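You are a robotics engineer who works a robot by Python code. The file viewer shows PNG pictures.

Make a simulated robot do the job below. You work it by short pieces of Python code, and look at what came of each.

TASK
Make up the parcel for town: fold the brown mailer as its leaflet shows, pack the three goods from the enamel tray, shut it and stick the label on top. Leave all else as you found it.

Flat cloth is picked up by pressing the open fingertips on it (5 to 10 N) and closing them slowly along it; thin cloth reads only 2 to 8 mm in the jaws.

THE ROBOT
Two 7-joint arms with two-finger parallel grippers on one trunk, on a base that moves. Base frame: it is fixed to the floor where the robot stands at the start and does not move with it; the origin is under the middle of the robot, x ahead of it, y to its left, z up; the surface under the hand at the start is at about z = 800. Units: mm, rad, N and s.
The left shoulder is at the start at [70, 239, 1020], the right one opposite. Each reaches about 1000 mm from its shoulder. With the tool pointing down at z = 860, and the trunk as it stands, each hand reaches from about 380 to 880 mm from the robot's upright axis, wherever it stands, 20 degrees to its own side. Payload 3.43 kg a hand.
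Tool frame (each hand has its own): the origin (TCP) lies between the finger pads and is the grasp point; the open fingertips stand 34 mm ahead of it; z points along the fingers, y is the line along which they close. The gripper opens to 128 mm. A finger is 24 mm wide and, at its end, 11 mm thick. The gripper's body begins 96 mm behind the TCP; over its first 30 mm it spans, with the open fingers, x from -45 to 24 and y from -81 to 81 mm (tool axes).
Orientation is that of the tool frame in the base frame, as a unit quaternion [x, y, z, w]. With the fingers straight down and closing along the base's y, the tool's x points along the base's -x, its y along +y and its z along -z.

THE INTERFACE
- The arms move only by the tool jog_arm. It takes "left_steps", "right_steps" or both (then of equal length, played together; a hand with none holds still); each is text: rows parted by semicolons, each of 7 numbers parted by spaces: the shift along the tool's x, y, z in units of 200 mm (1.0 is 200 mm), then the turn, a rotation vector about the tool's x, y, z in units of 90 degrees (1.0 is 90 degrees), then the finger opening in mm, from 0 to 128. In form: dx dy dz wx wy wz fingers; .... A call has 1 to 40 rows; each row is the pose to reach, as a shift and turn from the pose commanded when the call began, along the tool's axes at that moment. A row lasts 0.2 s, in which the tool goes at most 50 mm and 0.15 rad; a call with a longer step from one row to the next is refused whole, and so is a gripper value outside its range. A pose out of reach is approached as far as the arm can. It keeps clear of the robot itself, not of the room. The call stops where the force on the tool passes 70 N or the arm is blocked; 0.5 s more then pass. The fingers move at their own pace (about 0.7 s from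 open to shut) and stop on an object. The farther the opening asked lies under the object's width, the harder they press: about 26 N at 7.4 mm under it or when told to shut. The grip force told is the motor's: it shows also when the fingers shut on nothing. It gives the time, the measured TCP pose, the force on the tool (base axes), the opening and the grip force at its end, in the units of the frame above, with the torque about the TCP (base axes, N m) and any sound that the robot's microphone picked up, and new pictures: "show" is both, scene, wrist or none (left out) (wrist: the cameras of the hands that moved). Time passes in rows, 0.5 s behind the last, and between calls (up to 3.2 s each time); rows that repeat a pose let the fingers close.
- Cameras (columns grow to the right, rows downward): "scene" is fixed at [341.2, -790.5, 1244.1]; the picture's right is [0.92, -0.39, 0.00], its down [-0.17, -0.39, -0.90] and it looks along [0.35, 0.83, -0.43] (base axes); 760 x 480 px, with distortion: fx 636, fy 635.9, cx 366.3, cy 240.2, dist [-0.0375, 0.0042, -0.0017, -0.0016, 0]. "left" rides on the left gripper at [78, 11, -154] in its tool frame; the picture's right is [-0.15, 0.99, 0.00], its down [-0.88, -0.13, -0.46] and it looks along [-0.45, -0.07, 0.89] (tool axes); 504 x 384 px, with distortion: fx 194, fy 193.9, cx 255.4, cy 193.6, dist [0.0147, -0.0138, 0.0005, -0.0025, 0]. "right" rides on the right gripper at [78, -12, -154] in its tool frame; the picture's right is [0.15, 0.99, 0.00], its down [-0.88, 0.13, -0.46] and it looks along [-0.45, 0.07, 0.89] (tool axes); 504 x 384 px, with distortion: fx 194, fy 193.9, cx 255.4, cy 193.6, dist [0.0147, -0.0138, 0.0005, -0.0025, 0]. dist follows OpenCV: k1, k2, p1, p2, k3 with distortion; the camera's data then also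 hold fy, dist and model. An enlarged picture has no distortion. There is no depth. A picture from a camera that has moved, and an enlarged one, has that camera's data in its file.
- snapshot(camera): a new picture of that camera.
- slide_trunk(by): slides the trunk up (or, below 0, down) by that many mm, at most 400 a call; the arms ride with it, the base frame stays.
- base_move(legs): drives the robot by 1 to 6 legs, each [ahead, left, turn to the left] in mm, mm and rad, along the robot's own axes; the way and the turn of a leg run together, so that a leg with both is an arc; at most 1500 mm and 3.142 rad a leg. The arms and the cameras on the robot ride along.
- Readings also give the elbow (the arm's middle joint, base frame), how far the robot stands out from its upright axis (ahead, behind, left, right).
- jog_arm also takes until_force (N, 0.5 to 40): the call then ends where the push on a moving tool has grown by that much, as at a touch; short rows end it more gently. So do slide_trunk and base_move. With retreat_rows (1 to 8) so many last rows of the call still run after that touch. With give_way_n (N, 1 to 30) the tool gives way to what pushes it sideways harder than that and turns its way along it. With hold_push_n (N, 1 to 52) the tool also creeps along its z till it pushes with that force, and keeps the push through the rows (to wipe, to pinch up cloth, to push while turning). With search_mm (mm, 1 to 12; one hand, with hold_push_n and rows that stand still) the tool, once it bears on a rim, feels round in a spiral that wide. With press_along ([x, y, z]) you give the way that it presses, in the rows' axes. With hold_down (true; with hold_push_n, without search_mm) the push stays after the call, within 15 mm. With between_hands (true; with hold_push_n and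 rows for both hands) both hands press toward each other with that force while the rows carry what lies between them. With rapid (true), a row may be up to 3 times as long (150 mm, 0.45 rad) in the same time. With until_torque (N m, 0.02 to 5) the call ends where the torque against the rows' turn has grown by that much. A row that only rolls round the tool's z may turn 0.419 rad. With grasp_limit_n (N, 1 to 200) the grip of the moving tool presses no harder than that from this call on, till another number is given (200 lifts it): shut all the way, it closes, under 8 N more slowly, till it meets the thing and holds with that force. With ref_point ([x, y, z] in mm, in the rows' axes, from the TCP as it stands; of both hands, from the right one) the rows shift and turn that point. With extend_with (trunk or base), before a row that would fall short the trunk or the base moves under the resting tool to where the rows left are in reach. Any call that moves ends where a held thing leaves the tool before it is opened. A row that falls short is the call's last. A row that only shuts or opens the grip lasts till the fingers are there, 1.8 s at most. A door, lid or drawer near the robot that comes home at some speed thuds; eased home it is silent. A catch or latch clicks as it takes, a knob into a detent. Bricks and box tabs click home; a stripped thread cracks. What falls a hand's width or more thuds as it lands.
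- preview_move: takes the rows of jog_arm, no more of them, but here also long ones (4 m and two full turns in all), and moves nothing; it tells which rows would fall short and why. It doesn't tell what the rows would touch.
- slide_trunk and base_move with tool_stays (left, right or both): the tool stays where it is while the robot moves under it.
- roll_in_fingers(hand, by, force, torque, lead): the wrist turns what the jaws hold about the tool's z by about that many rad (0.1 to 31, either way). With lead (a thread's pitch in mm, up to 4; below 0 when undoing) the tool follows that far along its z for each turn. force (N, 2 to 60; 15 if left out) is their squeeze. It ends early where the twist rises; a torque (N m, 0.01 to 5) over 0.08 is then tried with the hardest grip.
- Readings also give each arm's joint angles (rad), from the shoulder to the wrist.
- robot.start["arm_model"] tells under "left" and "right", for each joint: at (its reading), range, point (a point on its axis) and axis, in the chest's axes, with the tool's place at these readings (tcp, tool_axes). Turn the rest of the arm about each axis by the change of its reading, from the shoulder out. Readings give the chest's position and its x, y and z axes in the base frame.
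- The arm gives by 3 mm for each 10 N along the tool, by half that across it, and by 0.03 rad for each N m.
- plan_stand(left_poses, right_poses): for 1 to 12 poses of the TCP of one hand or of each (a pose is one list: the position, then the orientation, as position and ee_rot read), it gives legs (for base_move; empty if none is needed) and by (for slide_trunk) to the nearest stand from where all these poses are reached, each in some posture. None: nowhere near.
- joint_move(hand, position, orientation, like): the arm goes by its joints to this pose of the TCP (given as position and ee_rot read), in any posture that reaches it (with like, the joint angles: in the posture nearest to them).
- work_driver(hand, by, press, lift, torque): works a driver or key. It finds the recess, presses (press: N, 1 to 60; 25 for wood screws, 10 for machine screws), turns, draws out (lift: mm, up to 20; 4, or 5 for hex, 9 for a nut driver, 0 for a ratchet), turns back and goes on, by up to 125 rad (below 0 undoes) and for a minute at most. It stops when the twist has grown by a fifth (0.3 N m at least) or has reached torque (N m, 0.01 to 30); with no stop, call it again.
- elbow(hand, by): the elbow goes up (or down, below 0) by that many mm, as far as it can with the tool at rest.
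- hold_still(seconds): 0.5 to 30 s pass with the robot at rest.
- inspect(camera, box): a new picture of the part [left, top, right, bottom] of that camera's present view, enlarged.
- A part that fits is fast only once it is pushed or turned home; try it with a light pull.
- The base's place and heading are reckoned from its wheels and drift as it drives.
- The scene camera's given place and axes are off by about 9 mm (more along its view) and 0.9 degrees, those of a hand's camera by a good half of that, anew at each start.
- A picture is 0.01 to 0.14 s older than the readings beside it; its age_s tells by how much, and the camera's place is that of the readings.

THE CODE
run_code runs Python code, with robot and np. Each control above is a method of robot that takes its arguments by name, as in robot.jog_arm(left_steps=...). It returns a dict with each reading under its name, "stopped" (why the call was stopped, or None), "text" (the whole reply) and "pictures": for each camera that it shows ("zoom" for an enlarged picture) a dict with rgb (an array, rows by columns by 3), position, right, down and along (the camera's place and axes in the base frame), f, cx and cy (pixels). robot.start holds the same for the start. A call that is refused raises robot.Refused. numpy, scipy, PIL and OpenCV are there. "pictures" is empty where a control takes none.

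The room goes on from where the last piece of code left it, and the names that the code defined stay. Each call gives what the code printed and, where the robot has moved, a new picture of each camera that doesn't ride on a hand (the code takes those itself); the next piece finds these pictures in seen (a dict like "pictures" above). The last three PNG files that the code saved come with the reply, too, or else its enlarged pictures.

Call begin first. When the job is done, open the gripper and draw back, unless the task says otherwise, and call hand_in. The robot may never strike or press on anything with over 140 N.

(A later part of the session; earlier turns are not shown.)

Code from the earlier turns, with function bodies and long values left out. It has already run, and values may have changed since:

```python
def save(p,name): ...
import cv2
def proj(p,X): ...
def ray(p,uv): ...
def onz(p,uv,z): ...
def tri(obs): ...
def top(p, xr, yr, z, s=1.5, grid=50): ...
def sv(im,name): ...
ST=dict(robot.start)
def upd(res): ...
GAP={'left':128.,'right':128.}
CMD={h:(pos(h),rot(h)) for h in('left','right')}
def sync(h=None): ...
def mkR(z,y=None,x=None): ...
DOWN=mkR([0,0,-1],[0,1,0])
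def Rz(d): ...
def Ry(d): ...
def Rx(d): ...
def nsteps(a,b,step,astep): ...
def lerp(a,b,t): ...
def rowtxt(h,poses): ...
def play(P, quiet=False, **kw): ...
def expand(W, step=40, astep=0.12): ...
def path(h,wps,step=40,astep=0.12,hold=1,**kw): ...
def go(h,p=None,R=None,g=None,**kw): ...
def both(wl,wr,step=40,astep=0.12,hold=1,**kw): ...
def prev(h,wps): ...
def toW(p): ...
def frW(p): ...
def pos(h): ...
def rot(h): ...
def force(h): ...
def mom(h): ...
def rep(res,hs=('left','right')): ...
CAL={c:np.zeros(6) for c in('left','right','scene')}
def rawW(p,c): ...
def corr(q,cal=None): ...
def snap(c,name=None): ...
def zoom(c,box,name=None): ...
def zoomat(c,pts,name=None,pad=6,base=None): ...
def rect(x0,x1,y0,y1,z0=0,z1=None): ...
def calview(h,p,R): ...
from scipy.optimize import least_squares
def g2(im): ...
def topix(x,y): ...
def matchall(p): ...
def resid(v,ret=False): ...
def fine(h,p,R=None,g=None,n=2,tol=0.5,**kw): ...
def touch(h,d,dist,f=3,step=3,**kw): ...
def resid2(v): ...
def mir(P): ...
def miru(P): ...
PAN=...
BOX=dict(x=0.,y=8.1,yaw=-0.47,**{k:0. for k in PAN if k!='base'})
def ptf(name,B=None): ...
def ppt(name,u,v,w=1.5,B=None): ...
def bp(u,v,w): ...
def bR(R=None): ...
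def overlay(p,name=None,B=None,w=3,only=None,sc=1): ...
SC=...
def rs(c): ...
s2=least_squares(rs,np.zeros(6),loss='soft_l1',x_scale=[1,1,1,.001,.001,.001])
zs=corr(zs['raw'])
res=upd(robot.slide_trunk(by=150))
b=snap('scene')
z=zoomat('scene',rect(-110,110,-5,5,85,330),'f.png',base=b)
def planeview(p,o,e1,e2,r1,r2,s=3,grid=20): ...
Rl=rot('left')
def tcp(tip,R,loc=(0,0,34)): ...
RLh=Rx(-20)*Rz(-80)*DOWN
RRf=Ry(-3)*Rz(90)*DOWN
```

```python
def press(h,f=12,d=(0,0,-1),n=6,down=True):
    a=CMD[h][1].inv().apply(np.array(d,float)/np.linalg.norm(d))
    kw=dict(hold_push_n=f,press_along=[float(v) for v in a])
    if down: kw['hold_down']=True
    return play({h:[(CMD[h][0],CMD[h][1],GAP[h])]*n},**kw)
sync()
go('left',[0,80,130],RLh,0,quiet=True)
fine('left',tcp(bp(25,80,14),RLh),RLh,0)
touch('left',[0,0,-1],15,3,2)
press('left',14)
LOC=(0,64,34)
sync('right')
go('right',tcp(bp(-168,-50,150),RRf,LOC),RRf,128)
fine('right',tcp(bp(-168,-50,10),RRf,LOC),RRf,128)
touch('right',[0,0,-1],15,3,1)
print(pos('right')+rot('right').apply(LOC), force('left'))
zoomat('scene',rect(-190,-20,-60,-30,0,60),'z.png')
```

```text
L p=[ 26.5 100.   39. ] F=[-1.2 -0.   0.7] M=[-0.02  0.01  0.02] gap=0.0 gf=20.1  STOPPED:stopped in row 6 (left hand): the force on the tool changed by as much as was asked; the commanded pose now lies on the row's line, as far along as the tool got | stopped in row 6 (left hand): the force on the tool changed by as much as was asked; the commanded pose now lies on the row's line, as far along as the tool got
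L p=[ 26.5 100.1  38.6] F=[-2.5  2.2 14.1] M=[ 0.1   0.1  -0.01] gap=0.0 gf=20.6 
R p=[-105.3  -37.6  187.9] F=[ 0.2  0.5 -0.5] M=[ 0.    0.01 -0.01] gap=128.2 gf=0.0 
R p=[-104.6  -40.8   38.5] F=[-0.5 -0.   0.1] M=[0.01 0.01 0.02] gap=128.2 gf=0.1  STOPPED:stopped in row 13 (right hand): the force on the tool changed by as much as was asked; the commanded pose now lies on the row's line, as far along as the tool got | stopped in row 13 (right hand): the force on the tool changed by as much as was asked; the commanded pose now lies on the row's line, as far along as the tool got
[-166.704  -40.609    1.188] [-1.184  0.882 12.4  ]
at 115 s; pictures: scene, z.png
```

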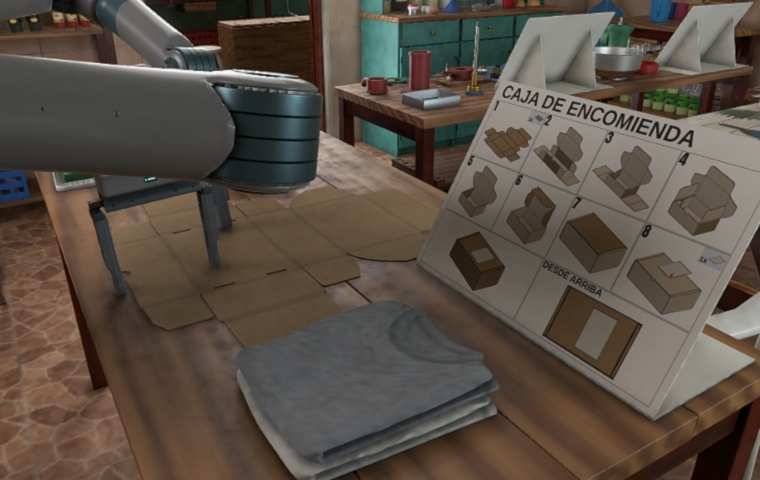

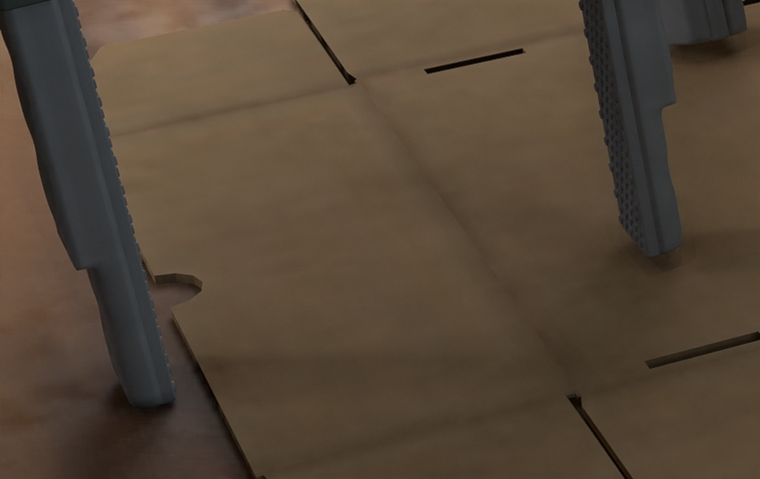

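```python
def tip(h,loc=(0,0,34)): return pos(h)+rot(h).apply(loc)
touch('right',[1,0,0],12,3,1)
t0=tip('right',LOC); print(t0)
R0=CMD['right'][1]; p0=CMD['right'][0].copy()
P=[]
for pre in (1,2,2): P.append((p0+[pre,0,-0.2],R0,128))
for a in np.arange(2,22,2):
    P.append((p0+[2+84*(1-np.cos(np.radians(a))),0,84*np.sin(np.radians(a))],R0,128))
play({'right':P+[P[-1]]*2})
print(force('left'))
zoomat('scene',rect(-190,-20,-160,30,0,60),'z.png')
```

```text
R p=[-99.4 -41.   38.8] F=[2.2 0.3 1.3] M=[0.   0.08 0.  ] gap=127.7 gf=0.2  STOPPED:stopped in row 7 (right hand): the force on the tool changed by as much as was asked; the commanded pose now lies on the row's line, as far along as the tool got | stopped in row 7 (right hand): the force on the tool changed by as much as was asked; the commanded pose now lies on the row's line, as far along as the tool got
[-161.543  -40.92     1.582]
R p=[-94.4 -40.6  66.6] F=[0.6 0.3 0.3] M=[ 0.01 -0.01  0.01] gap=128.0 gf=0.0 
[-1.711  0.05  14.6  ]
at 120 s; pictures: scene, z.png
```

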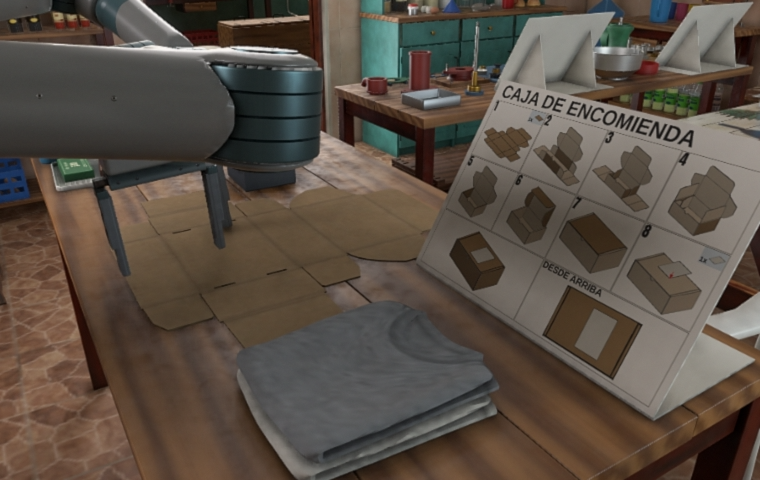

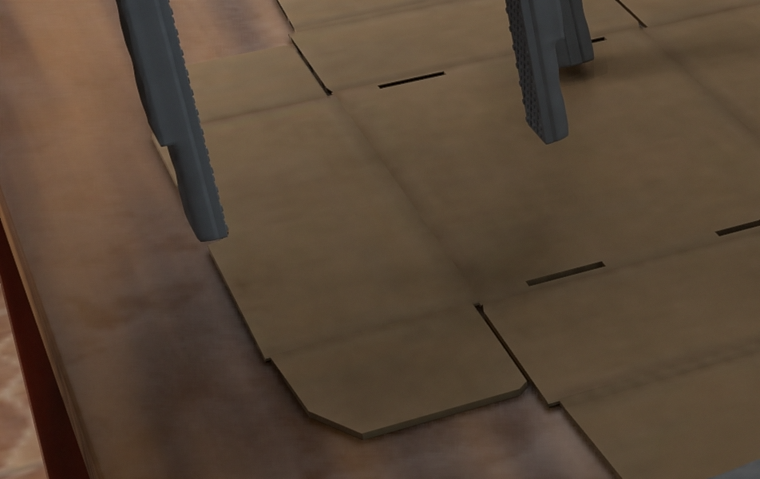

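```python
def still(h,n=4,quiet=True): return play({h:[(CMD[h][0],CMD[h][1],GAP[h])]*n},quiet=quiet)
def show(h,loc=(0,0,34),s=''):
    print(s,'tip',np.round(tip(h,loc),1),'F',np.round(force(h),1),'gap',ST[h+'_finger_gap'])
go('right',tcp(bp(-167,-50,25),RRf,LOC),RRf,128,quiet=True)
fine('right',tcp(bp(-166,-50,5),RRf,LOC),RRf,128)
for i in range(8):
    go('right',CMD['right'][0]+[0,0,-0.7],hold=3,quiet=True); show('right',LOC,'down')
    if force('right')[2]>1.5: break
go('right',CMD['right'][0]+[0,0,0.6],hold=3,quiet=True); show('right',LOC,'up')
for i in range(12):
    go('right',CMD['right'][0]+[1,0,0],hold=3,quiet=True); show('right',LOC,'in')
    if force('right')[0]<-7: break
print(force('left'))
zoomat('scene',rect(-180,-140,-60,-30,0,25),'z.png')
```

```text
down tip [-165.4  -37.8    3.6] F [0.9 1.1 0.2] gap 128.0
down tip [-168.2  -38.1    3.1] F [ 0.6 -0.4 -0.3] gap 128.0
down tip [-166.2  -39.5    2.3] F [-0.2  0.7 -0.6] gap 128.0
down tip [-167.5  -38.3    1.3] F [-0.4  0.9  0.3] gap 128.0
down tip [-166.1  -39.6    2.8] F [ 0.8 -0.1 -0.7] gap 128.0
down tip [-165.8  -39.8    2.6] F [-1.3 -0.4  2.4] gap 128.0
up tip [-165.8  -39.7    2.6] F [-0.3 -1.2  2.2] gap 128.0
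in tip [-165.9  -38.3    0.9] F [-1.1 -1.4  0.4] gap 128.0
in tip [-163.7  -38.9    0.3] F [ 0.1 -0.7  1.1] gap 128.0
in tip [-162.9  -39.    -1. ] F [-1.5 -0.9  0.3] gap 128.0
in tip [-162.5  -38.6    0.6] F [-0.9  0.   1.6] gap 128.0
in tip [-162.5  -38.9    0.6] F [-1.9  1.   3.1] gap 128.0
in tip [-160.6  -37.7    0.1] F [-2.7  0.2  2.2] gap 128.0
in tip [-158.8  -38.9    0.8] F [-2.7  0.7  3.5] gap 128.0
in tip [-158.8  -38.7    0.8] F [-3.3  1.4  3.6] gap 128.0
in tip [-158.6  -39.1   -0.5] F [-3.7  0.4  2.1] gap 128.0
in tip [-158.9  -38.1    1.2] F [-6.3 -1.8  2.7] gap 128.0
in tip [-156.6  -39.2    0.3] F [-7.5 -1.3  1.5] gap 128.0
[ 0.707 -0.003 13.2  ]
at 140 s; pictures: scene, z.png
```

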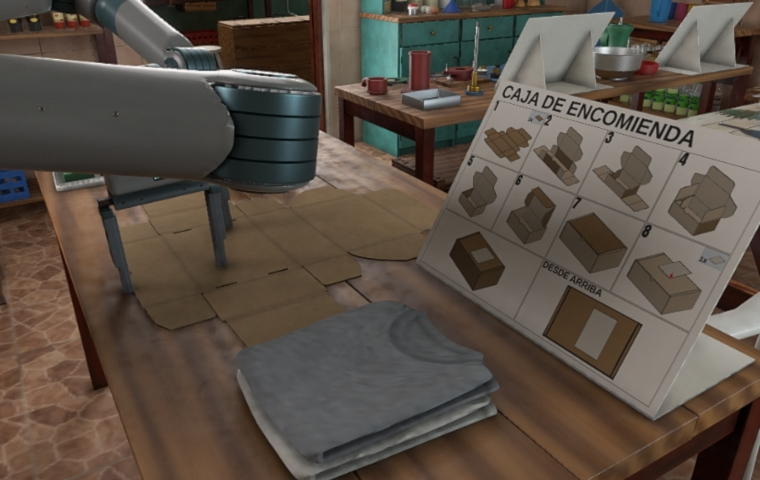

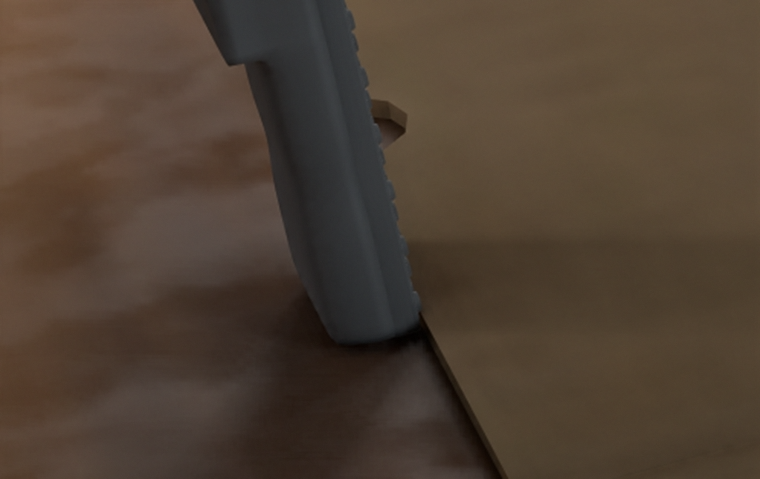

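```python
R0=CMD['right'][1]; p0=CMD['right'][0].copy()
for a in (1,2,3,5,8,12):
    play({'right':[(p0+[0.5+84*(1-np.cos(np.radians(a))),0,84*np.sin(np.radians(a))],R0,128)]*4},quiet=True); show('right',LOC,str(a))
zoomat('scene',rect(-190,-20,-160,30,0,60),'z.png')
```

```text
1 tip [-156.3  -40.2    1.1] F [-4.7 -2.  -0.6] gap 128.0
2 tip [-155.9  -39.3    3.3] F [-5.1 -2.6 -0.3] gap 128.0
3 tip [-156.   -40.3    3.4] F [-4.3 -2.3 -0.7] gap 128.0
5 tip [-155.1  -37.9    6.4] F [0.5 0.1 1.3] gap 128.0
8 tip [-153.7  -39.7   10.7] F [ 0.5 -0.3 -0.5] gap 128.0
12 tip [-153.   -38.4   16.7] F [ 0.3  0.1 -0.1] gap 128.0
at 145 s; pictures: scene, z.png
```

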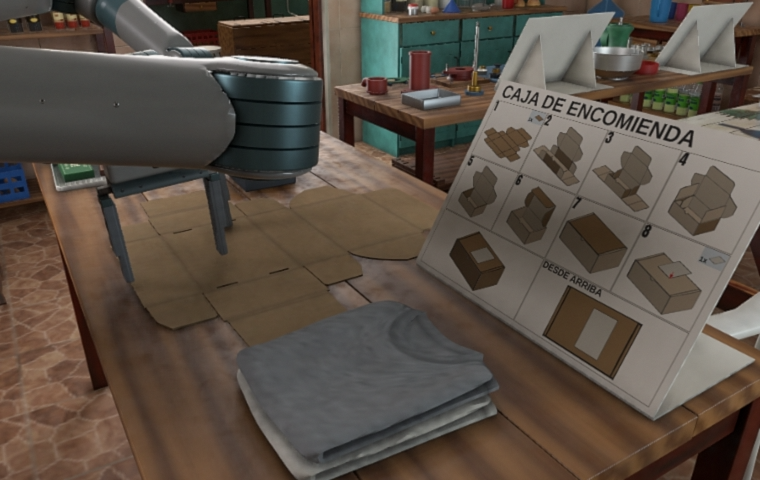

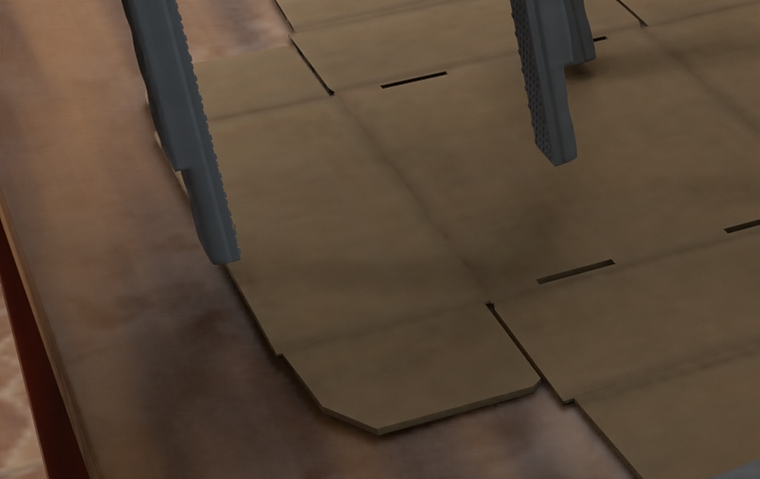

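```python
def findslots(p,upd_=True,rng=25,verbose=True):
    xr=(BOX['x']-120,BOX['x']+120); yr=(BOX['y']-170,BOX['y']+170); s=3
    g=cv2.cvtColor(top(p,xr,yr,2.0,s,0),cv2.COLOR_RGB2GRAY)
    bg=cv2.medianBlur(g,61).astype(float)+1
    m=((g/bg)<0.72).astype(np.uint8)
    n,lab,st,cen=cv2.connectedComponentsWithStats(m)
    C=[]
    for i in range(1,n):
        pts=np.argwhere(lab==i)[:,::-1].astype(np.float32)
        if len(pts)<200: continue
        (cx,cy),(w,h),an=cv2.minAreaRect(pts); L=max(w,h)/s; Wd=min(w,h)/s
        if 27<L<35 and Wd<7.5: C.append((xr[1]-cy/s,yr[1]-cx/s))
    A=[];Bq=[]
    for u in(-40.3,40.3):
        for v in(-111.6,111.6):
            q=bp(u,v,2)[:2]
            if C:
                d=np.linalg.norm(np.array(C)-q,axis=1)
                if d.min()<rng: A.append((u,v)); Bq.append(C[d.argmin()])
    if len(A)<2: print('slots not found',C); return None
    A=np.array(A);Bq=np.array(Bq); a=A-A.mean(0); b=Bq-Bq.mean(0)
    th=np.arctan2((a[:,0]*b[:,1]-a[:,1]*b[:,0]).sum(),(a*b).sum()); M=np.array([[np.cos(th),-np.sin(th)],[np.sin(th),np.cos(th)]])
    t=Bq.mean(0)-M@A.mean(0)
    if verbose: print('slots',len(A),'pose',np.round(t,1),round(np.degrees(th),2),'res',np.round(np.abs(A@M.T+t-Bq).max(),2))
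    if upd_: BOX.update(x=t[0],y=t[1],yaw=np.degrees(th))
    return t,np.degrees(th)
PARK={'right':(np.array([-120,-260,340.]),DOWN),'left':(np.array([-100,300,300.]),DOWN)}
def park(h,g=None):
    sync(h); p=pos(h); 
    path(h,[([p[0],p[1],max(p[2],200)],None,None),(PARK[h][0],PARK[h][1],g)],quiet=True,step=48,astep=0.14)
park('right')
sync('left'); go('left',pos('left')+[0,0,80],quiet=True)
go('left',[0,10,200],DOWN,128,hold=3)
b=snap('left'); z=zoomat('left',rect(-230,100,-200,200),base=b); findslots(z)
sv(top(z,(-260,120),(-240,240),0,2),'a.png')
zs=zoom('scene',[90,160,440,370]); findslots(zs,False); overlay(zs,'o.png')
```

```text
L p=[ -0.5   9.7 194.8] F=[ 0.6 -0.2  0.1] M=[-0.01  0.   -0.01] gap=128.1 gf=0.1 
slots 3 pose [2.4 9.4] 0.16 res 0.08
slots 4 pose [ 2.3 10.7] 0.29 res 0.57
at 154 s; pictures: scene, a.png, o.png
```

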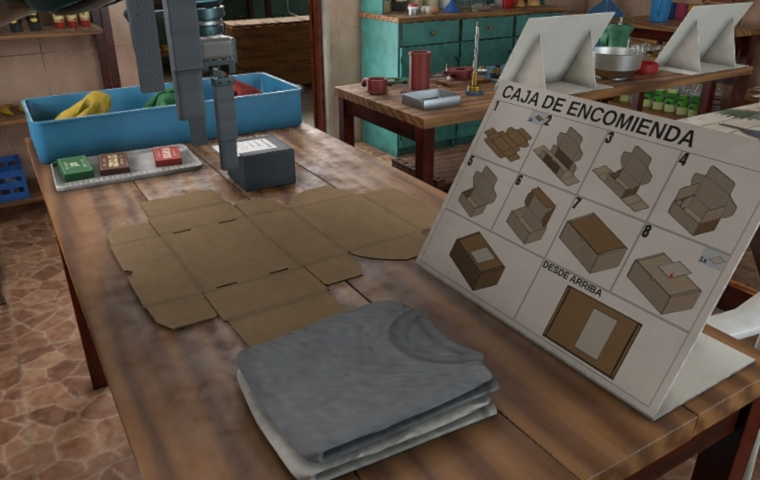

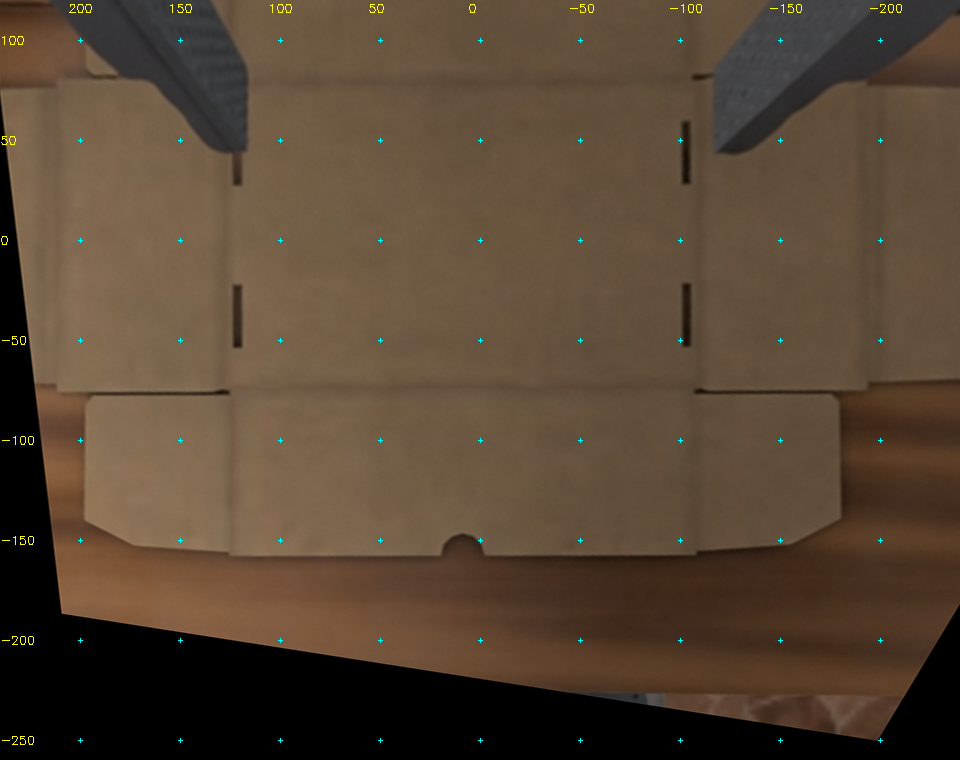

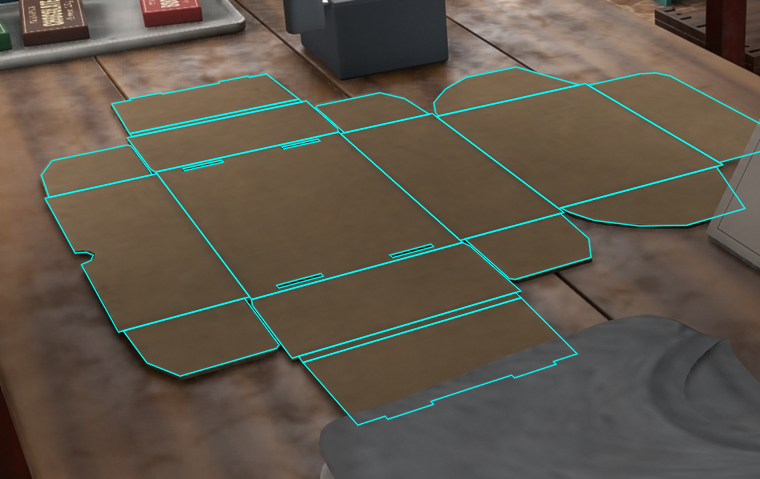

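```python
def slide(h,x,y,yaw,u=10,v=0,f=10,R=None):
    R=bR(R); sync(h)
    fine(h,bp(u,v,48),R,128)
    touch(h,[0,0,-1],18,3,2,quiet=True)
    press(h,f,down=False)
    p0,R0=CMD[h]; dy=yaw-BOX['yaw']; c=np.array([BOX['x'],BOX['y'],0])
    p1=Rz(dy).apply(p0-c)+[x,y,0]; R1=Rz(dy)*R0
    go(h,p1,R1,step=10,astep=0.04,hold=2,hold_push_n=f)
    BOX.update(x=x,y=y,yaw=yaw)
    sync(h); go(h,pos(h)+[0,0,30],quiet=True,step=15)
slide('left',-112,30,0,u=40)
go('left',[-70,30,200],DOWN,128,quiet=True)
res=upd(robot.base_move(legs=[[-130,0,0]])); sync(); rep(res)
fine('left',[-80,30,200],DOWN,128,hold=2)
b=snap('left'); z=zoomat('left',rect(-290,0,-180,220),base=b); findslots(z)
sv(top(z,(-320,60),(-240,280),0,2),'a.png')
zs=zoom('scene',[30,160,380,400]); findslots(zs,False); overlay(zs,'o.png')
```

```text
L p=[43.3  9.2 36.2] F=[-0.   0.6  1. ] M=[ 0.04 -0.02 -0.01] gap=128.1 gf=0.2  STOPPED:stopped in row 8 (left hand): the force on the tool changed by as much as was asked; the commanded pose now lies on the row's line, as far along as the tool got | stopped in row 8 (left hand): the force on the tool changed by as much as was asked; the commanded pose now lies on the row's line, as far along as the tool got
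L p=[43.4  9.  36.1] F=[-1.2  1.2  9.6] M=[0.03 0.08 0.  ] gap=128.1 gf=0.0 
L p=[-69.8  29.2  37.1] F=[4.2 0.7 9.9] M=[-0.17 -0.05  0.08] gap=127.8 gf=0.1 
L p=[-203.7   29.2  195.5] F=[-0.7 -0.5 -0.5] M=[0.02 0.02 0.  ] gap=127.9 gf=0.0 R p=[-252.3 -263.6  339.1] F=[-0.2 -0.1  0.1] M=[ 0.    0.   -0.02] gap=128.0 gf=0.0 
slots 2 pose [-118.5   13.6] -0.21 res 0.4
slots 2 pose [-118.5   14.7] -0.09 res 0.4
at 170 s; pictures: scene, a.png, o.png
```

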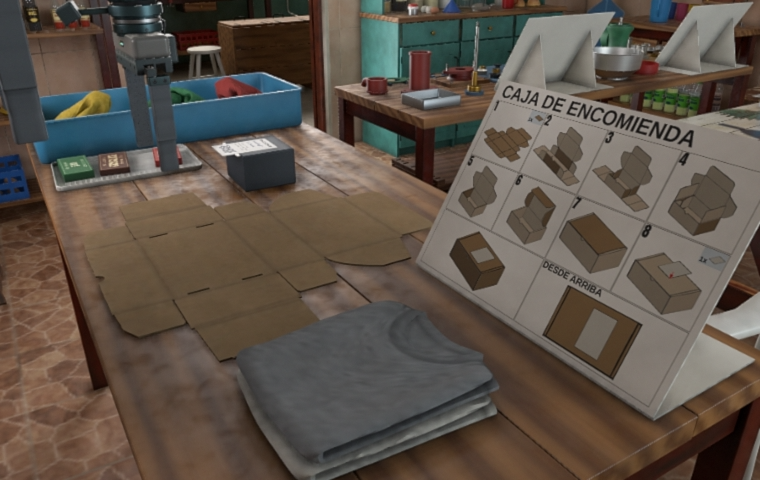

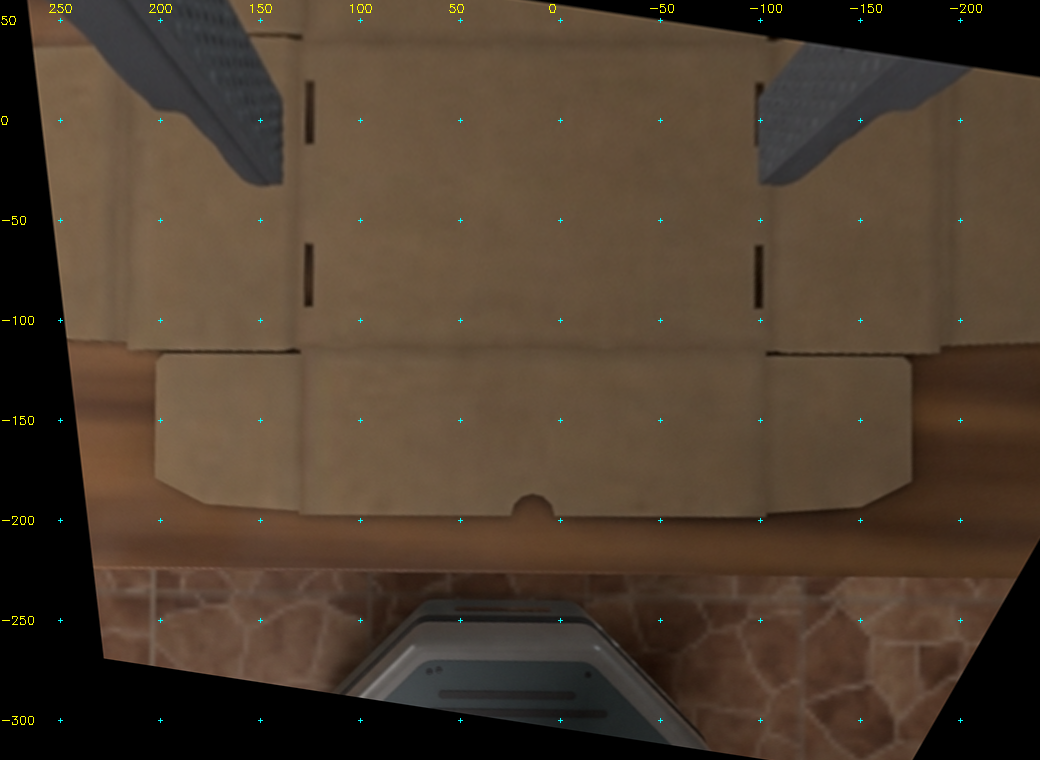

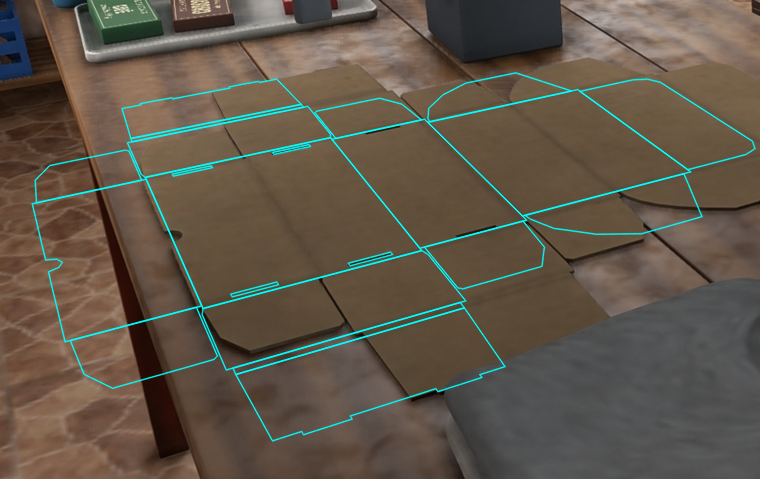

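```python
BOX.update(x=-38,y=14,yaw=0); findslots(z)
sync()
both([(bp(100,245,150),DOWN,0)],[([-100,-230,250],DOWN,0)],quiet=True)
go('right',bp(100,-235,150),DOWN,0,quiet=True)
TZ={}
for h,v in(('left',245),('right',-235)):
    fine(h,bp(100,v,44),DOWN,0)
    touch(h,[0,0,-1],14,4,1.5,quiet=True)
    sync(h); CMD[h]=(CMD[h][0],DOWN)
print(pos('left'),pos('right'))
dx=-112-BOX['x']-(100-12-72)
pl=CMD['left'][0].copy(); pr=CMD['right'][0].copy()
pl[2]=34.8; pr[2]=34.8
both([(pl+[-10,0,0],None,0),(pl+[dx,0,0],None,0)],[(pr+[-10,0,0],None,0),(pr+[dx,0,0],None,0)],step=8,hold=3)
zs=zoom('scene',[30,160,380,400]); BOX['x']=-112; findslots(zs,False); overlay(zs,'o.png')
```

```text
slots 3 pose [-37.9  13.4] -0.22 res 0.47
L p=[ 63.3 256.3  33.5] F=[-0.4 -1.5  1.4] M=[-0.05  0.03  0.01] gap=0.0 gf=20.9  STOPPED:stopped in row 10 (left hand): the force on the tool changed by as much as was asked; the commanded pose now lies on the row's line, as far along as the tool got | stopped in row 10 (left hand): the force on the tool changed by as much as was asked; the commanded pose now lies on the row's line, as far along as the tool got
R p=[  61.3 -223.8   34.1] F=[1.3 0.3 1.3] M=[ 0.   -0.04 -0.05] gap=0.0 gf=20.3  STOPPED:stopped in row 10 (right hand): the force on the tool changed by as much as was asked; the commanded pose now lies on the row's line, as far along as the tool got | stopped in row 10 (right hand): the force on the tool changed by as much as was asked; the commanded pose now lies on the row's line, as far along as the tool got
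[ 63.041 257.149  34.2  ] [  61.256 -223.85    34.1  ]
L p=[-26.  256.8  35. ] F=[0.1 0.4 0.7] M=[-0.01  0.01  0.02] gap=0.0 gf=20.4 R p=[ -29.4 -224.    34.9] F=[-0.3  0.6 -0.9] M=[-0.02  0.   -0.02] gap=0.0 gf=20.7 
slots 3 pose [-112.3   14.8] -0.34 res 0.58
at 189 s; pictures: scene, o.png
```

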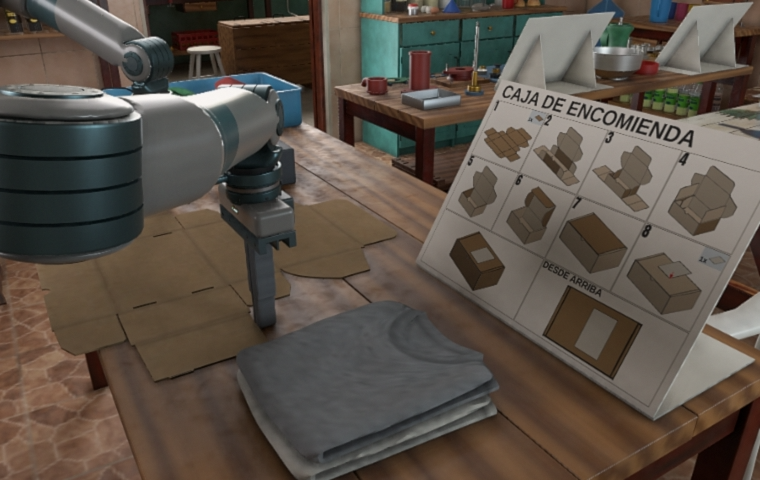

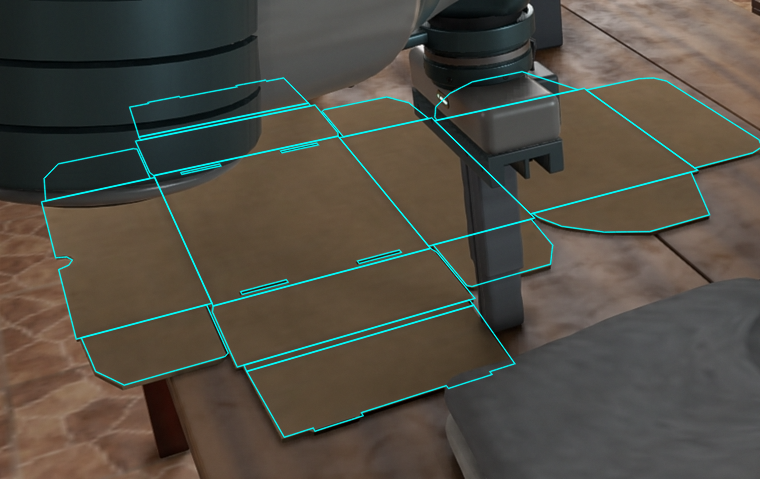

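```python
findslots(zs)
sync()
both([(pos('left')+[5,0,5],None,0),(pos('left')+[5,0,110],None,0)],[(pos('right')+[5,0,5],None,0),(pos('right')+[5,0,130],None,0)],quiet=True)
RLh=bR(Rx(-25)*Rz(-90)*DOWN)
go('left',tcp(bp(20,85,80),RLh),RLh,70,quiet=True)
fine('left',tcp(bp(20,85,18),RLh),RLh,70)
touch('left',[0,0,-1],15,3,2,quiet=True)
press('left',22)
def fpose(th,E,r=62,v=-15):
    R=bR(Ry(-(90-E))*Rz(90)*DOWN); a=np.radians(th)
    q=bp(-76-r*np.cos(a)-1.5*np.sin(a),v,1.5+r*np.sin(a)-1.5*np.cos(a))
    return tcp(q,R,(0,-11,34)),R
p,R=fpose(-22,40,68)
prev('right',[([-300,-150,170],DOWN),(p+[-60,0,80],R),(p+[-60,0,0],R),(p,R)]+[fpose(t,e) for t,e in((0,40),(45,40),(90,50),(130,70))])
```

```text
slots 3 pose [-112.3   14.8] -0.34 res 0.58
L p=[-91.9 115.   38.6] F=[0.9 0.9 0.4] M=[-0.    0.04 -0.02] gap=70.4 gf=0.0  STOPPED:stopped in row 7 (left hand): the force on the tool changed by as much as was asked; the commanded pose now lies on the row's line, as far along as the tool got | stopped in row 7 (left hand): the force on the tool changed by as much as was asked; the commanded pose now lies on the row's line, as far along as the tool got
L p=[-91.9 115.   38.2] F=[-3.3  3.2 21.9] M=[ 0.07  0.23 -0.05] gap=70.4 gf=0.1 
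right hand would fall short: row 2, 3 (row 2: joint 4 at its end (1 is at the shoulder); short by 164.0 mm and 1.536 rad; another posture of the arm reaches the last pose; with extend_with the robot looks for a place from which the rows are in reach)
at 199 s; pictures: scene
```

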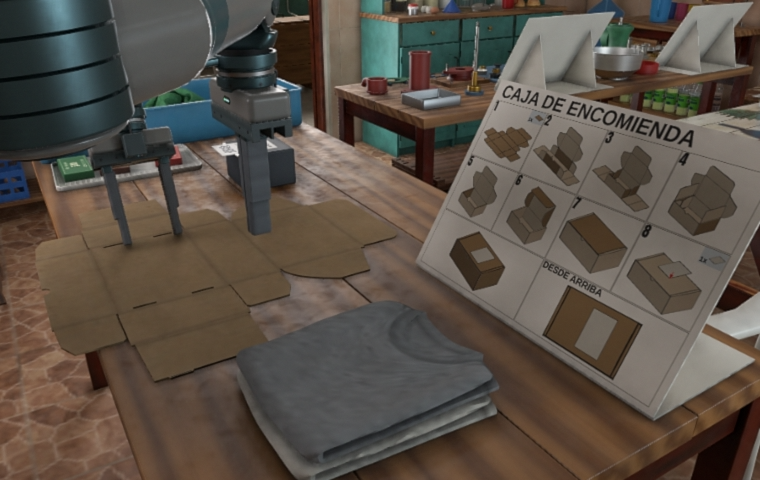

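```python
sync(); go('left',pos('left')+[0,0,15],quiet=True)
res=upd(robot.slide_trunk(by=130)); sync()
def holdbase(h,u,v,R,g,f=22):
    sync(h)
    fine(h,tcp(bp(u,v,18),R),R,g)
    touch(h,[0,0,-1],17,3,2,quiet=True)
    press(h,f)
holdbase('left',20,85,RLh,70)
sync('right')
p,R=fpose(-22,45,68)
prev('right',[([-300,-150,170],DOWN),(p+[-45,0,70],R),(p+[-45,0,0],R),(p,R)]+[fpose(t,e) for t,e in((0,45),(45,45),(90,50),(130,70))])
```

```text
L p=[-92.6 114.   38.5] F=[ 0.5 -0.5  0.3] M=[-0.01 -0.01 -0.02] gap=70.1 gf=0.1  STOPPED:stopped in row 9 (left hand): the force on the tool changed by as much as was asked; the commanded pose now lies on the row's line, as far along as the tool got | stopped in row 9 (left hand): the force on the tool changed by as much as was asked; the commanded pose now lies on the row's line, as far along as the tool got
L p=[-92.7 114.   38. ] F=[-2.2  3.7 22.4] M=[ 0.06 -0.03  0.03] gap=70.2 gf=0.0 
every row is in reach
at 209 s; pictures: scene
```

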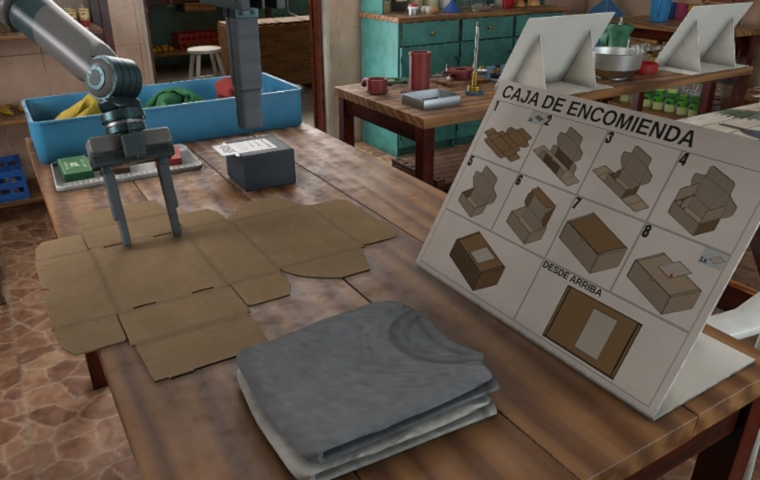

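```python
p,R=fpose(-22,45,68)
path('right',[([-300,-150,170],DOWN,0),(p+[-45,0,70],R,0),(p+[-45,0,0],R,0)],quiet=True)
fine('right',p,R,0,step=20)
zoomat('scene',rect(-300,-150,-130,130,-30,80),'a.png')
for t,e,r in((-10,45,66),(0,45,65),(15,45,64),(30,45,62),(45,45,62),(60,45,62)):
    path('right',[fpose(t,e,r)],step=8,hold=4,quiet=True); print(t,np.round(force('right'),1),np.round(force('left'),1))
z=zoomat('scene',rect(-300,-30,-180,200,0,90)); BOX['F']=60; overlay(z,'b.png')
```

```text
-10 [-0.  -0.3 -1.8] [-1.1  1.7 21.9]
0 [ 0.2 -1.  -1.3] [-2.7  1.7 20.9]
15 [-1.2 -0.4 -4.2] [-2.   1.4 21.9]
30 [-2.3 -1.5 -2.4] [-0.8  2.1 21.4]
45 [-0.8 -1.4 -3.6] [-1.7  0.4 22.7]
60 [-2.9 -1.7 -4. ] [-1.   1.7 21.7]
at 226 s; pictures: scene, a.png, b.png
```

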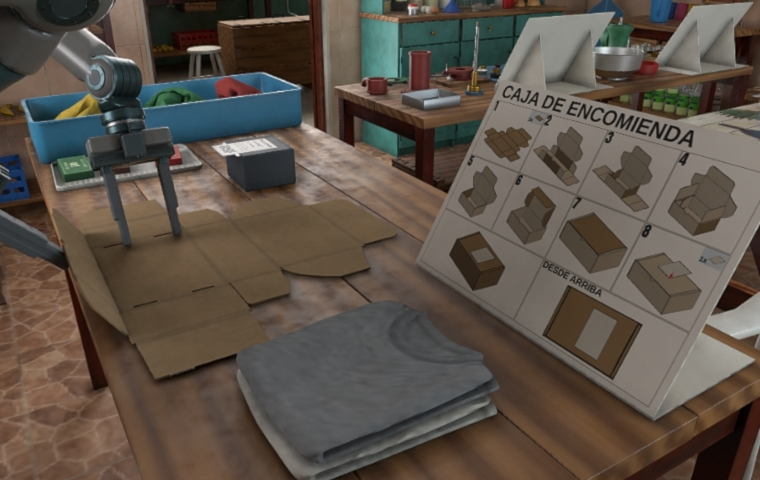

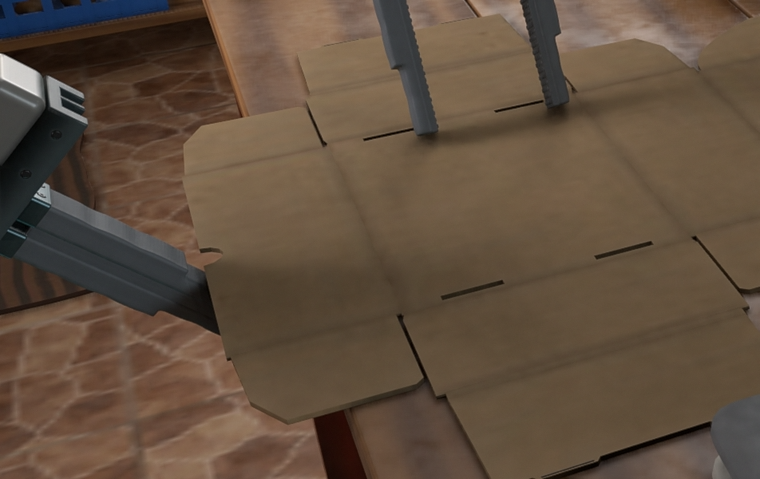

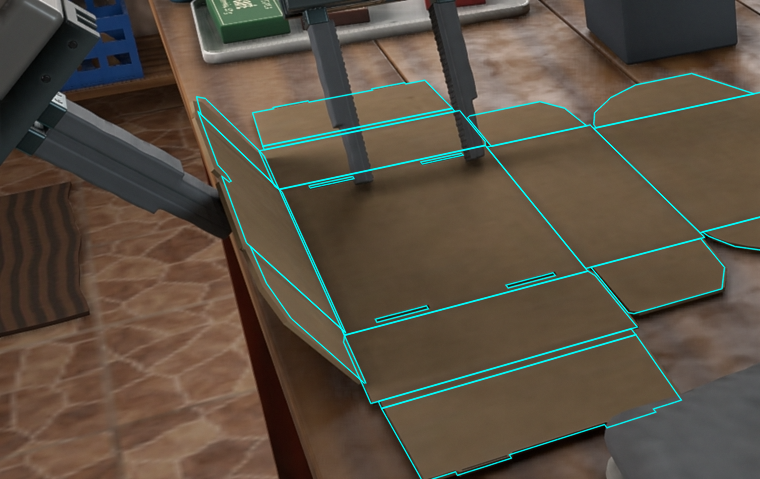

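```python
from scipy.ndimage import map_coordinates
def gradimg(p,s=1.2):
    g=cv2.GaussianBlur(np.log(np.asarray(p['rgb']).astype(np.float32)+8),(0,0),s)
    return cv2.Sobel(g,cv2.CV_32F,1,0),cv2.Sobel(g,cv2.CV_32F,0,1)
def escore(p,G,panels,B,w=1.5):
    tot=0;n=0
    for k in panels:
        R,t=ptf(k,B); X=R.apply([(u,v,w) for u,v in PAN[k][3]])+t
        for i in range(len(X)-1):   # the closing edge is the hinge
            L=np.linalg.norm(X[i+1]-X[i]); m=max(2,int(L/3))
            uv=proj(p,np.linspace(X[i],X[i+1],m))
            if (uv<-5e3).any(): n+=m; continue
            d=uv[-1]-uv[0]; d/=np.linalg.norm(d)+1e-9
            s=np.zeros(m)
            for c in range(3):
                s+=(map_coordinates(G[0][...,c],uv[:,::-1].T,order=1)*d[1]-map_coordinates(G[1][...,c],uv[:,::-1].T,order=1)*d[0])**2
            tot+=np.minimum(np.sqrt(s),0.6).sum(); n+=m
    return tot/n
def scan(ps,key,panels,lo,hi,step=1,set_=True):
    ps=ps if isinstance(ps,list) else [ps]
    Gs=[gradimg(p,1.6) for p in ps]; A=np.arange(lo,hi+1e-6,step)
    S=np.array([sum(escore(p,G,panels,{**BOX,key:a}) for p,G in zip(ps,Gs)) for a in A])
    a=A[S.argmax()]; print(key,'=',round(a,1),'score',round(S.max(),3),'median',round(np.median(S),3))
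    if set_: BOX[key]=float(a)
    return a
path('right',[fpose(t,45) for t in(45,30,15,0)],step=15,hold=3)
z=zoomat('scene',rect(-300,-30,-180,200,0,90)); findslots(z); scan(z,'F',['F','eFL','eFR'],0,70); overlay(z,'a.png')
path('right',[fpose(t,45) for t in(15,30,45,60,75,85,95)],step=12,hold=4)
z=zoomat('scene',rect(-300,-30,-180,200,0,90)); findslots(z,False); scan(z,'F',['F','eFL','eFR'],60,120); overlay(z,'b.png')
path('right',[fpose(t,45) for t in(80,60,45,30,20)],step=15,hold=3)
z=zoomat('scene',rect(-300,-30,-180,200,0,90)); findslots(z); scan(z,'F',['F','eFL','eFR'],0,100); overlay(z,'c.png')
```

```text
R p=[-281.8    1.2   16.8] F=[ 0.2 -0.3 -0.4] M=[ 0.02 -0.02  0.  ] gap=0.0 gf=20.6 
slots 4 pose [-112.1   14.4] -0.06 res 0.45
F = 30.0 score 0.444 median 0.201
R p=[-216.2   -2.    79.5] F=[-3.9 -2.4 -0.9] M=[-0.05  0.11 -0.07] gap=0.0 gf=20.3 
slots 3 pose [-111.8   14.3] -0.13 res 0.59
F = 95.0 score 0.358 median 0.214
R p=[-278.2   -0.8   37.4] F=[ 0.2 -1.4  0.3] M=[ 0.02 -0.   -0.03] gap=0.0 gf=20.5 
slots 4 pose [-112.    14.4] -0.08 res 0.42
F = 79.0 score 0.453 median 0.213
at 234 s; pictures: scene, a.png, b.png, c.png
```

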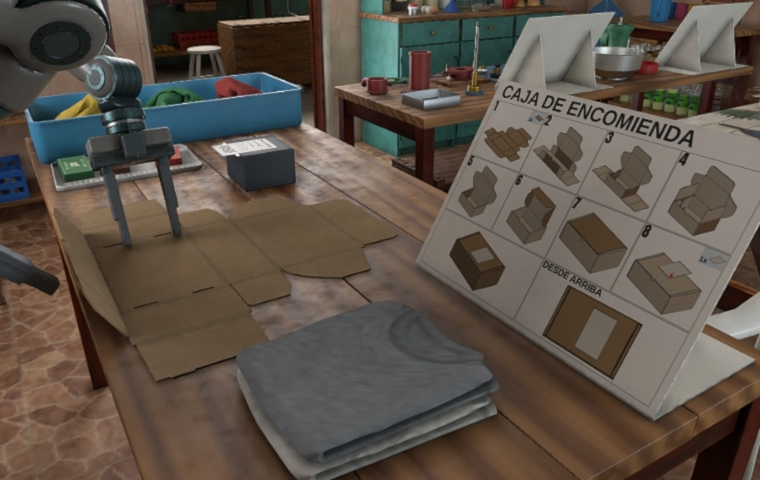

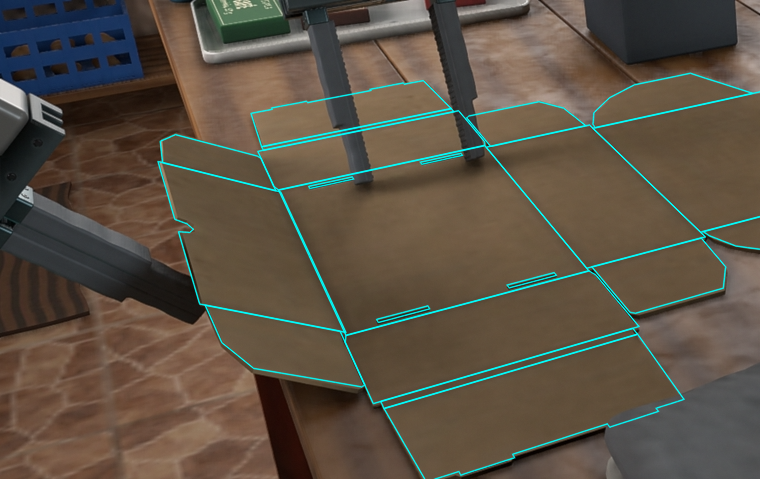

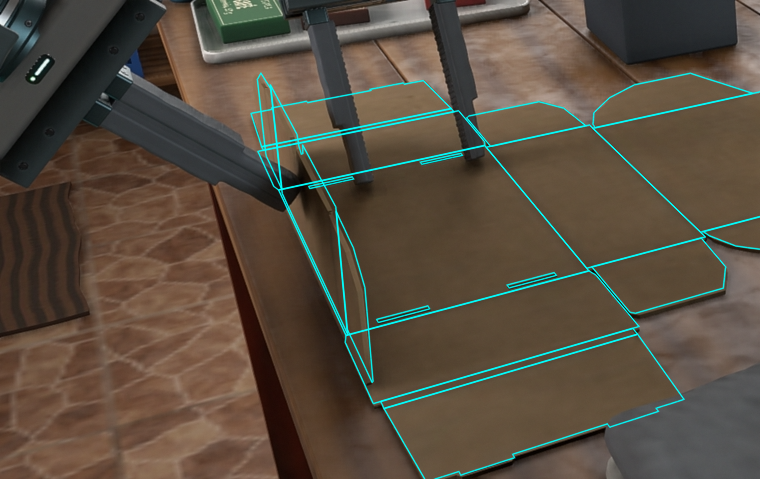

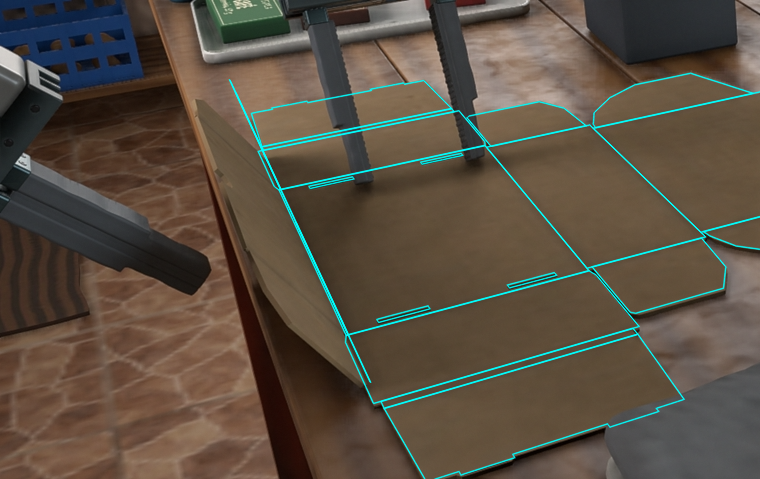

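```python
scan(z,'F',['F','eFL','eFR'],40,70,0.5)
upd(robot.hold_still(seconds=25))
z=zoomat('scene',rect(-300,-30,-180,200,0,90)); scan(z,'F',['F','eFL','eFR'],40,70,0.5)
sync('left'); go('left',pos('left')+[0,0,15],quiet=True)
holdbase('left',40,85,RLh,44,25)
prev('right',[fpose(t,e) for t,e in((45,45),(90,50),(128,70),(140,75))])
path('right',[fpose(t,e) for t,e in((45,45),(60,45),(75,47),(90,50),(100,55),(110,60),(120,65),(128,70))],step=12,hold=4)
z=zoomat('scene',rect(-300,-30,-180,200,0,90)); findslots(z,False); scan(z,'F',['F','eFL','eFR'],100,150); overlay(z,'b.png')
path('right',[fpose(t,e) for t,e in((115,62),(100,55),(85,50),(70,45),(55,45))],step=15,hold=3)
z=zoomat('scene',rect(-300,-30,-180,200,0,90)); findslots(z); scan(z,'F',['F','eFL','eFR'],82,110); save(z,'c.png')
```

```text
F = 60.0 score 0.447 median 0.294
F = 60.0 score 0.443 median 0.287
L p=[-71.1 112.6  38.6] F=[-0.1 -1.1  1.2] M=[ 0.04 -0.05 -0.04] gap=44.1 gf=0.0  STOPPED:stopped in row 8 (left hand): the force on the tool changed by as much as was asked; the commanded pose now lies on the row's line, as far along as the tool got | stopped in row 8 (left hand): the force on the tool changed by as much as was asked; the commanded pose now lies on the row's line, as far along as the tool got
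L p=[-71.3 113.   38.2] F=[-7.8  3.  26.6] M=[-0.    0.17 -0.02] gap=44.1 gf=0.0 
every row is in reach
R p=[-174.3   -2.3   79.8] F=[-4.3  1.9  0.2] M=[0.04 0.13 0.05] gap=0.0 gf=20.5 
slots 2 pose [-108.7   13.4] 0.64 res 0.35
F = 127.0 score 0.342 median 0.203
R p=[-254.5   -1.    68.3] F=[-0.4  0.6  0.1] M=[-0.02  0.02 -0.01] gap=0.0 gf=20.5 
slots 4 pose [-108.6   13.2] 0.68 res 0.45
F = 84.0 score 0.351 median 0.149
at 274 s; pictures: scene, b.png, c.png
```

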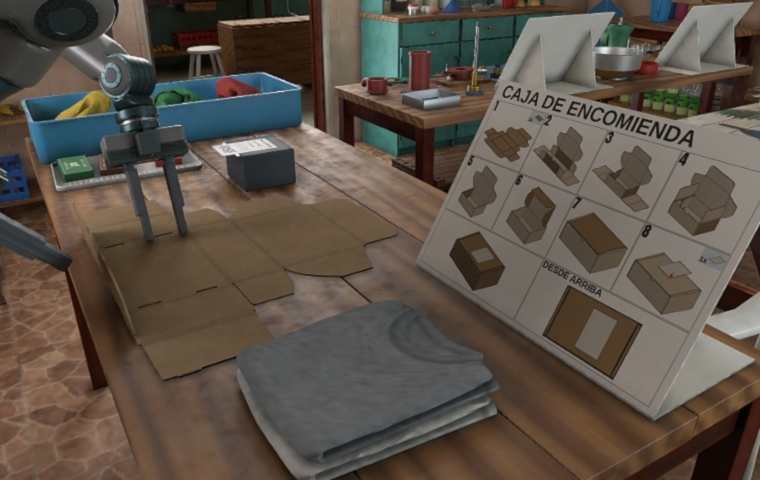

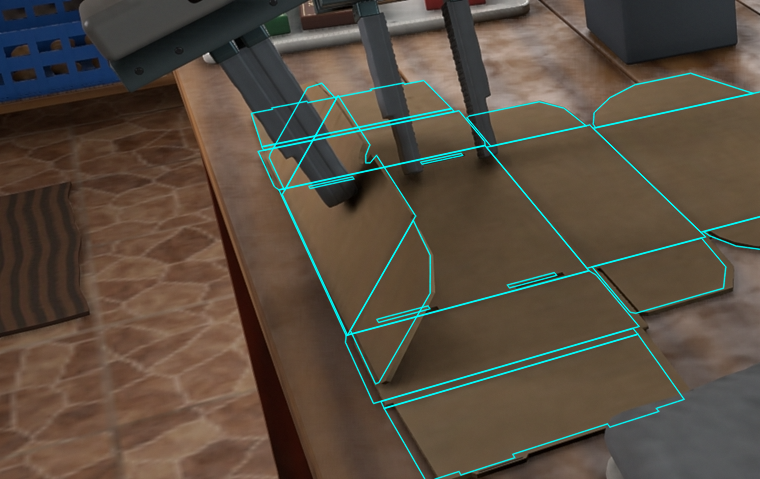

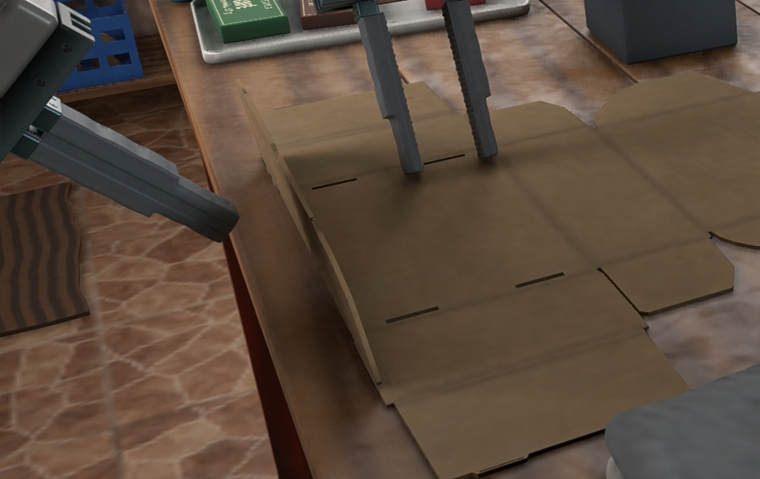

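```python
path('right',[fpose(t,e) for t,e in((75,47),(90,50),(100,55),(110,60),(120,65),(130,70))],step=12,hold=3)
z=zoomat('scene',rect(-300,-30,-180,200,0,90)); findslots(z); scan(z,'F',['F','eFL','eFR'],100,150)
path('right',[fpose(t,e) for t,e in((115,62),(100,55),(85,50),(70,45),(55,45))],step=15,hold=3)
z=zoomat('scene',rect(-300,-30,-180,200,0,90)); findslots(z)
zl=zoomat('left',rect(-230,-150,-150,150,0,90))
scan([z],'F',['F','eFL','eFR'],82,110,0.5); scan([zl],'F',['F','eFL','eFR'],70,110,0.5); overlay(z,'a.png'); overlay(zl,'b.png')
```

```text
R p=[-168.7   -3.    78.3] F=[-5.  -2.   0.7] M=[-0.05  0.12 -0.04] gap=0.0 gf=20.2 
slots 2 pose [-108.4   13.3] 0.68 res 0.33
F = 128.0 score 0.312 median 0.19
R p=[-252.3   -3.    67.4] F=[-0.1  0.1  0.2] M=[-0.03 -0.04  0.01] gap=0.0 gf=20.6 
slots 4 pose [-108.    13.3] 0.49 res 0.88
F = 90.0 score 0.322 median 0.167
F = 90.5 score 0.165 median 0.132
at 280 s; pictures: scene, a.png, b.png
```

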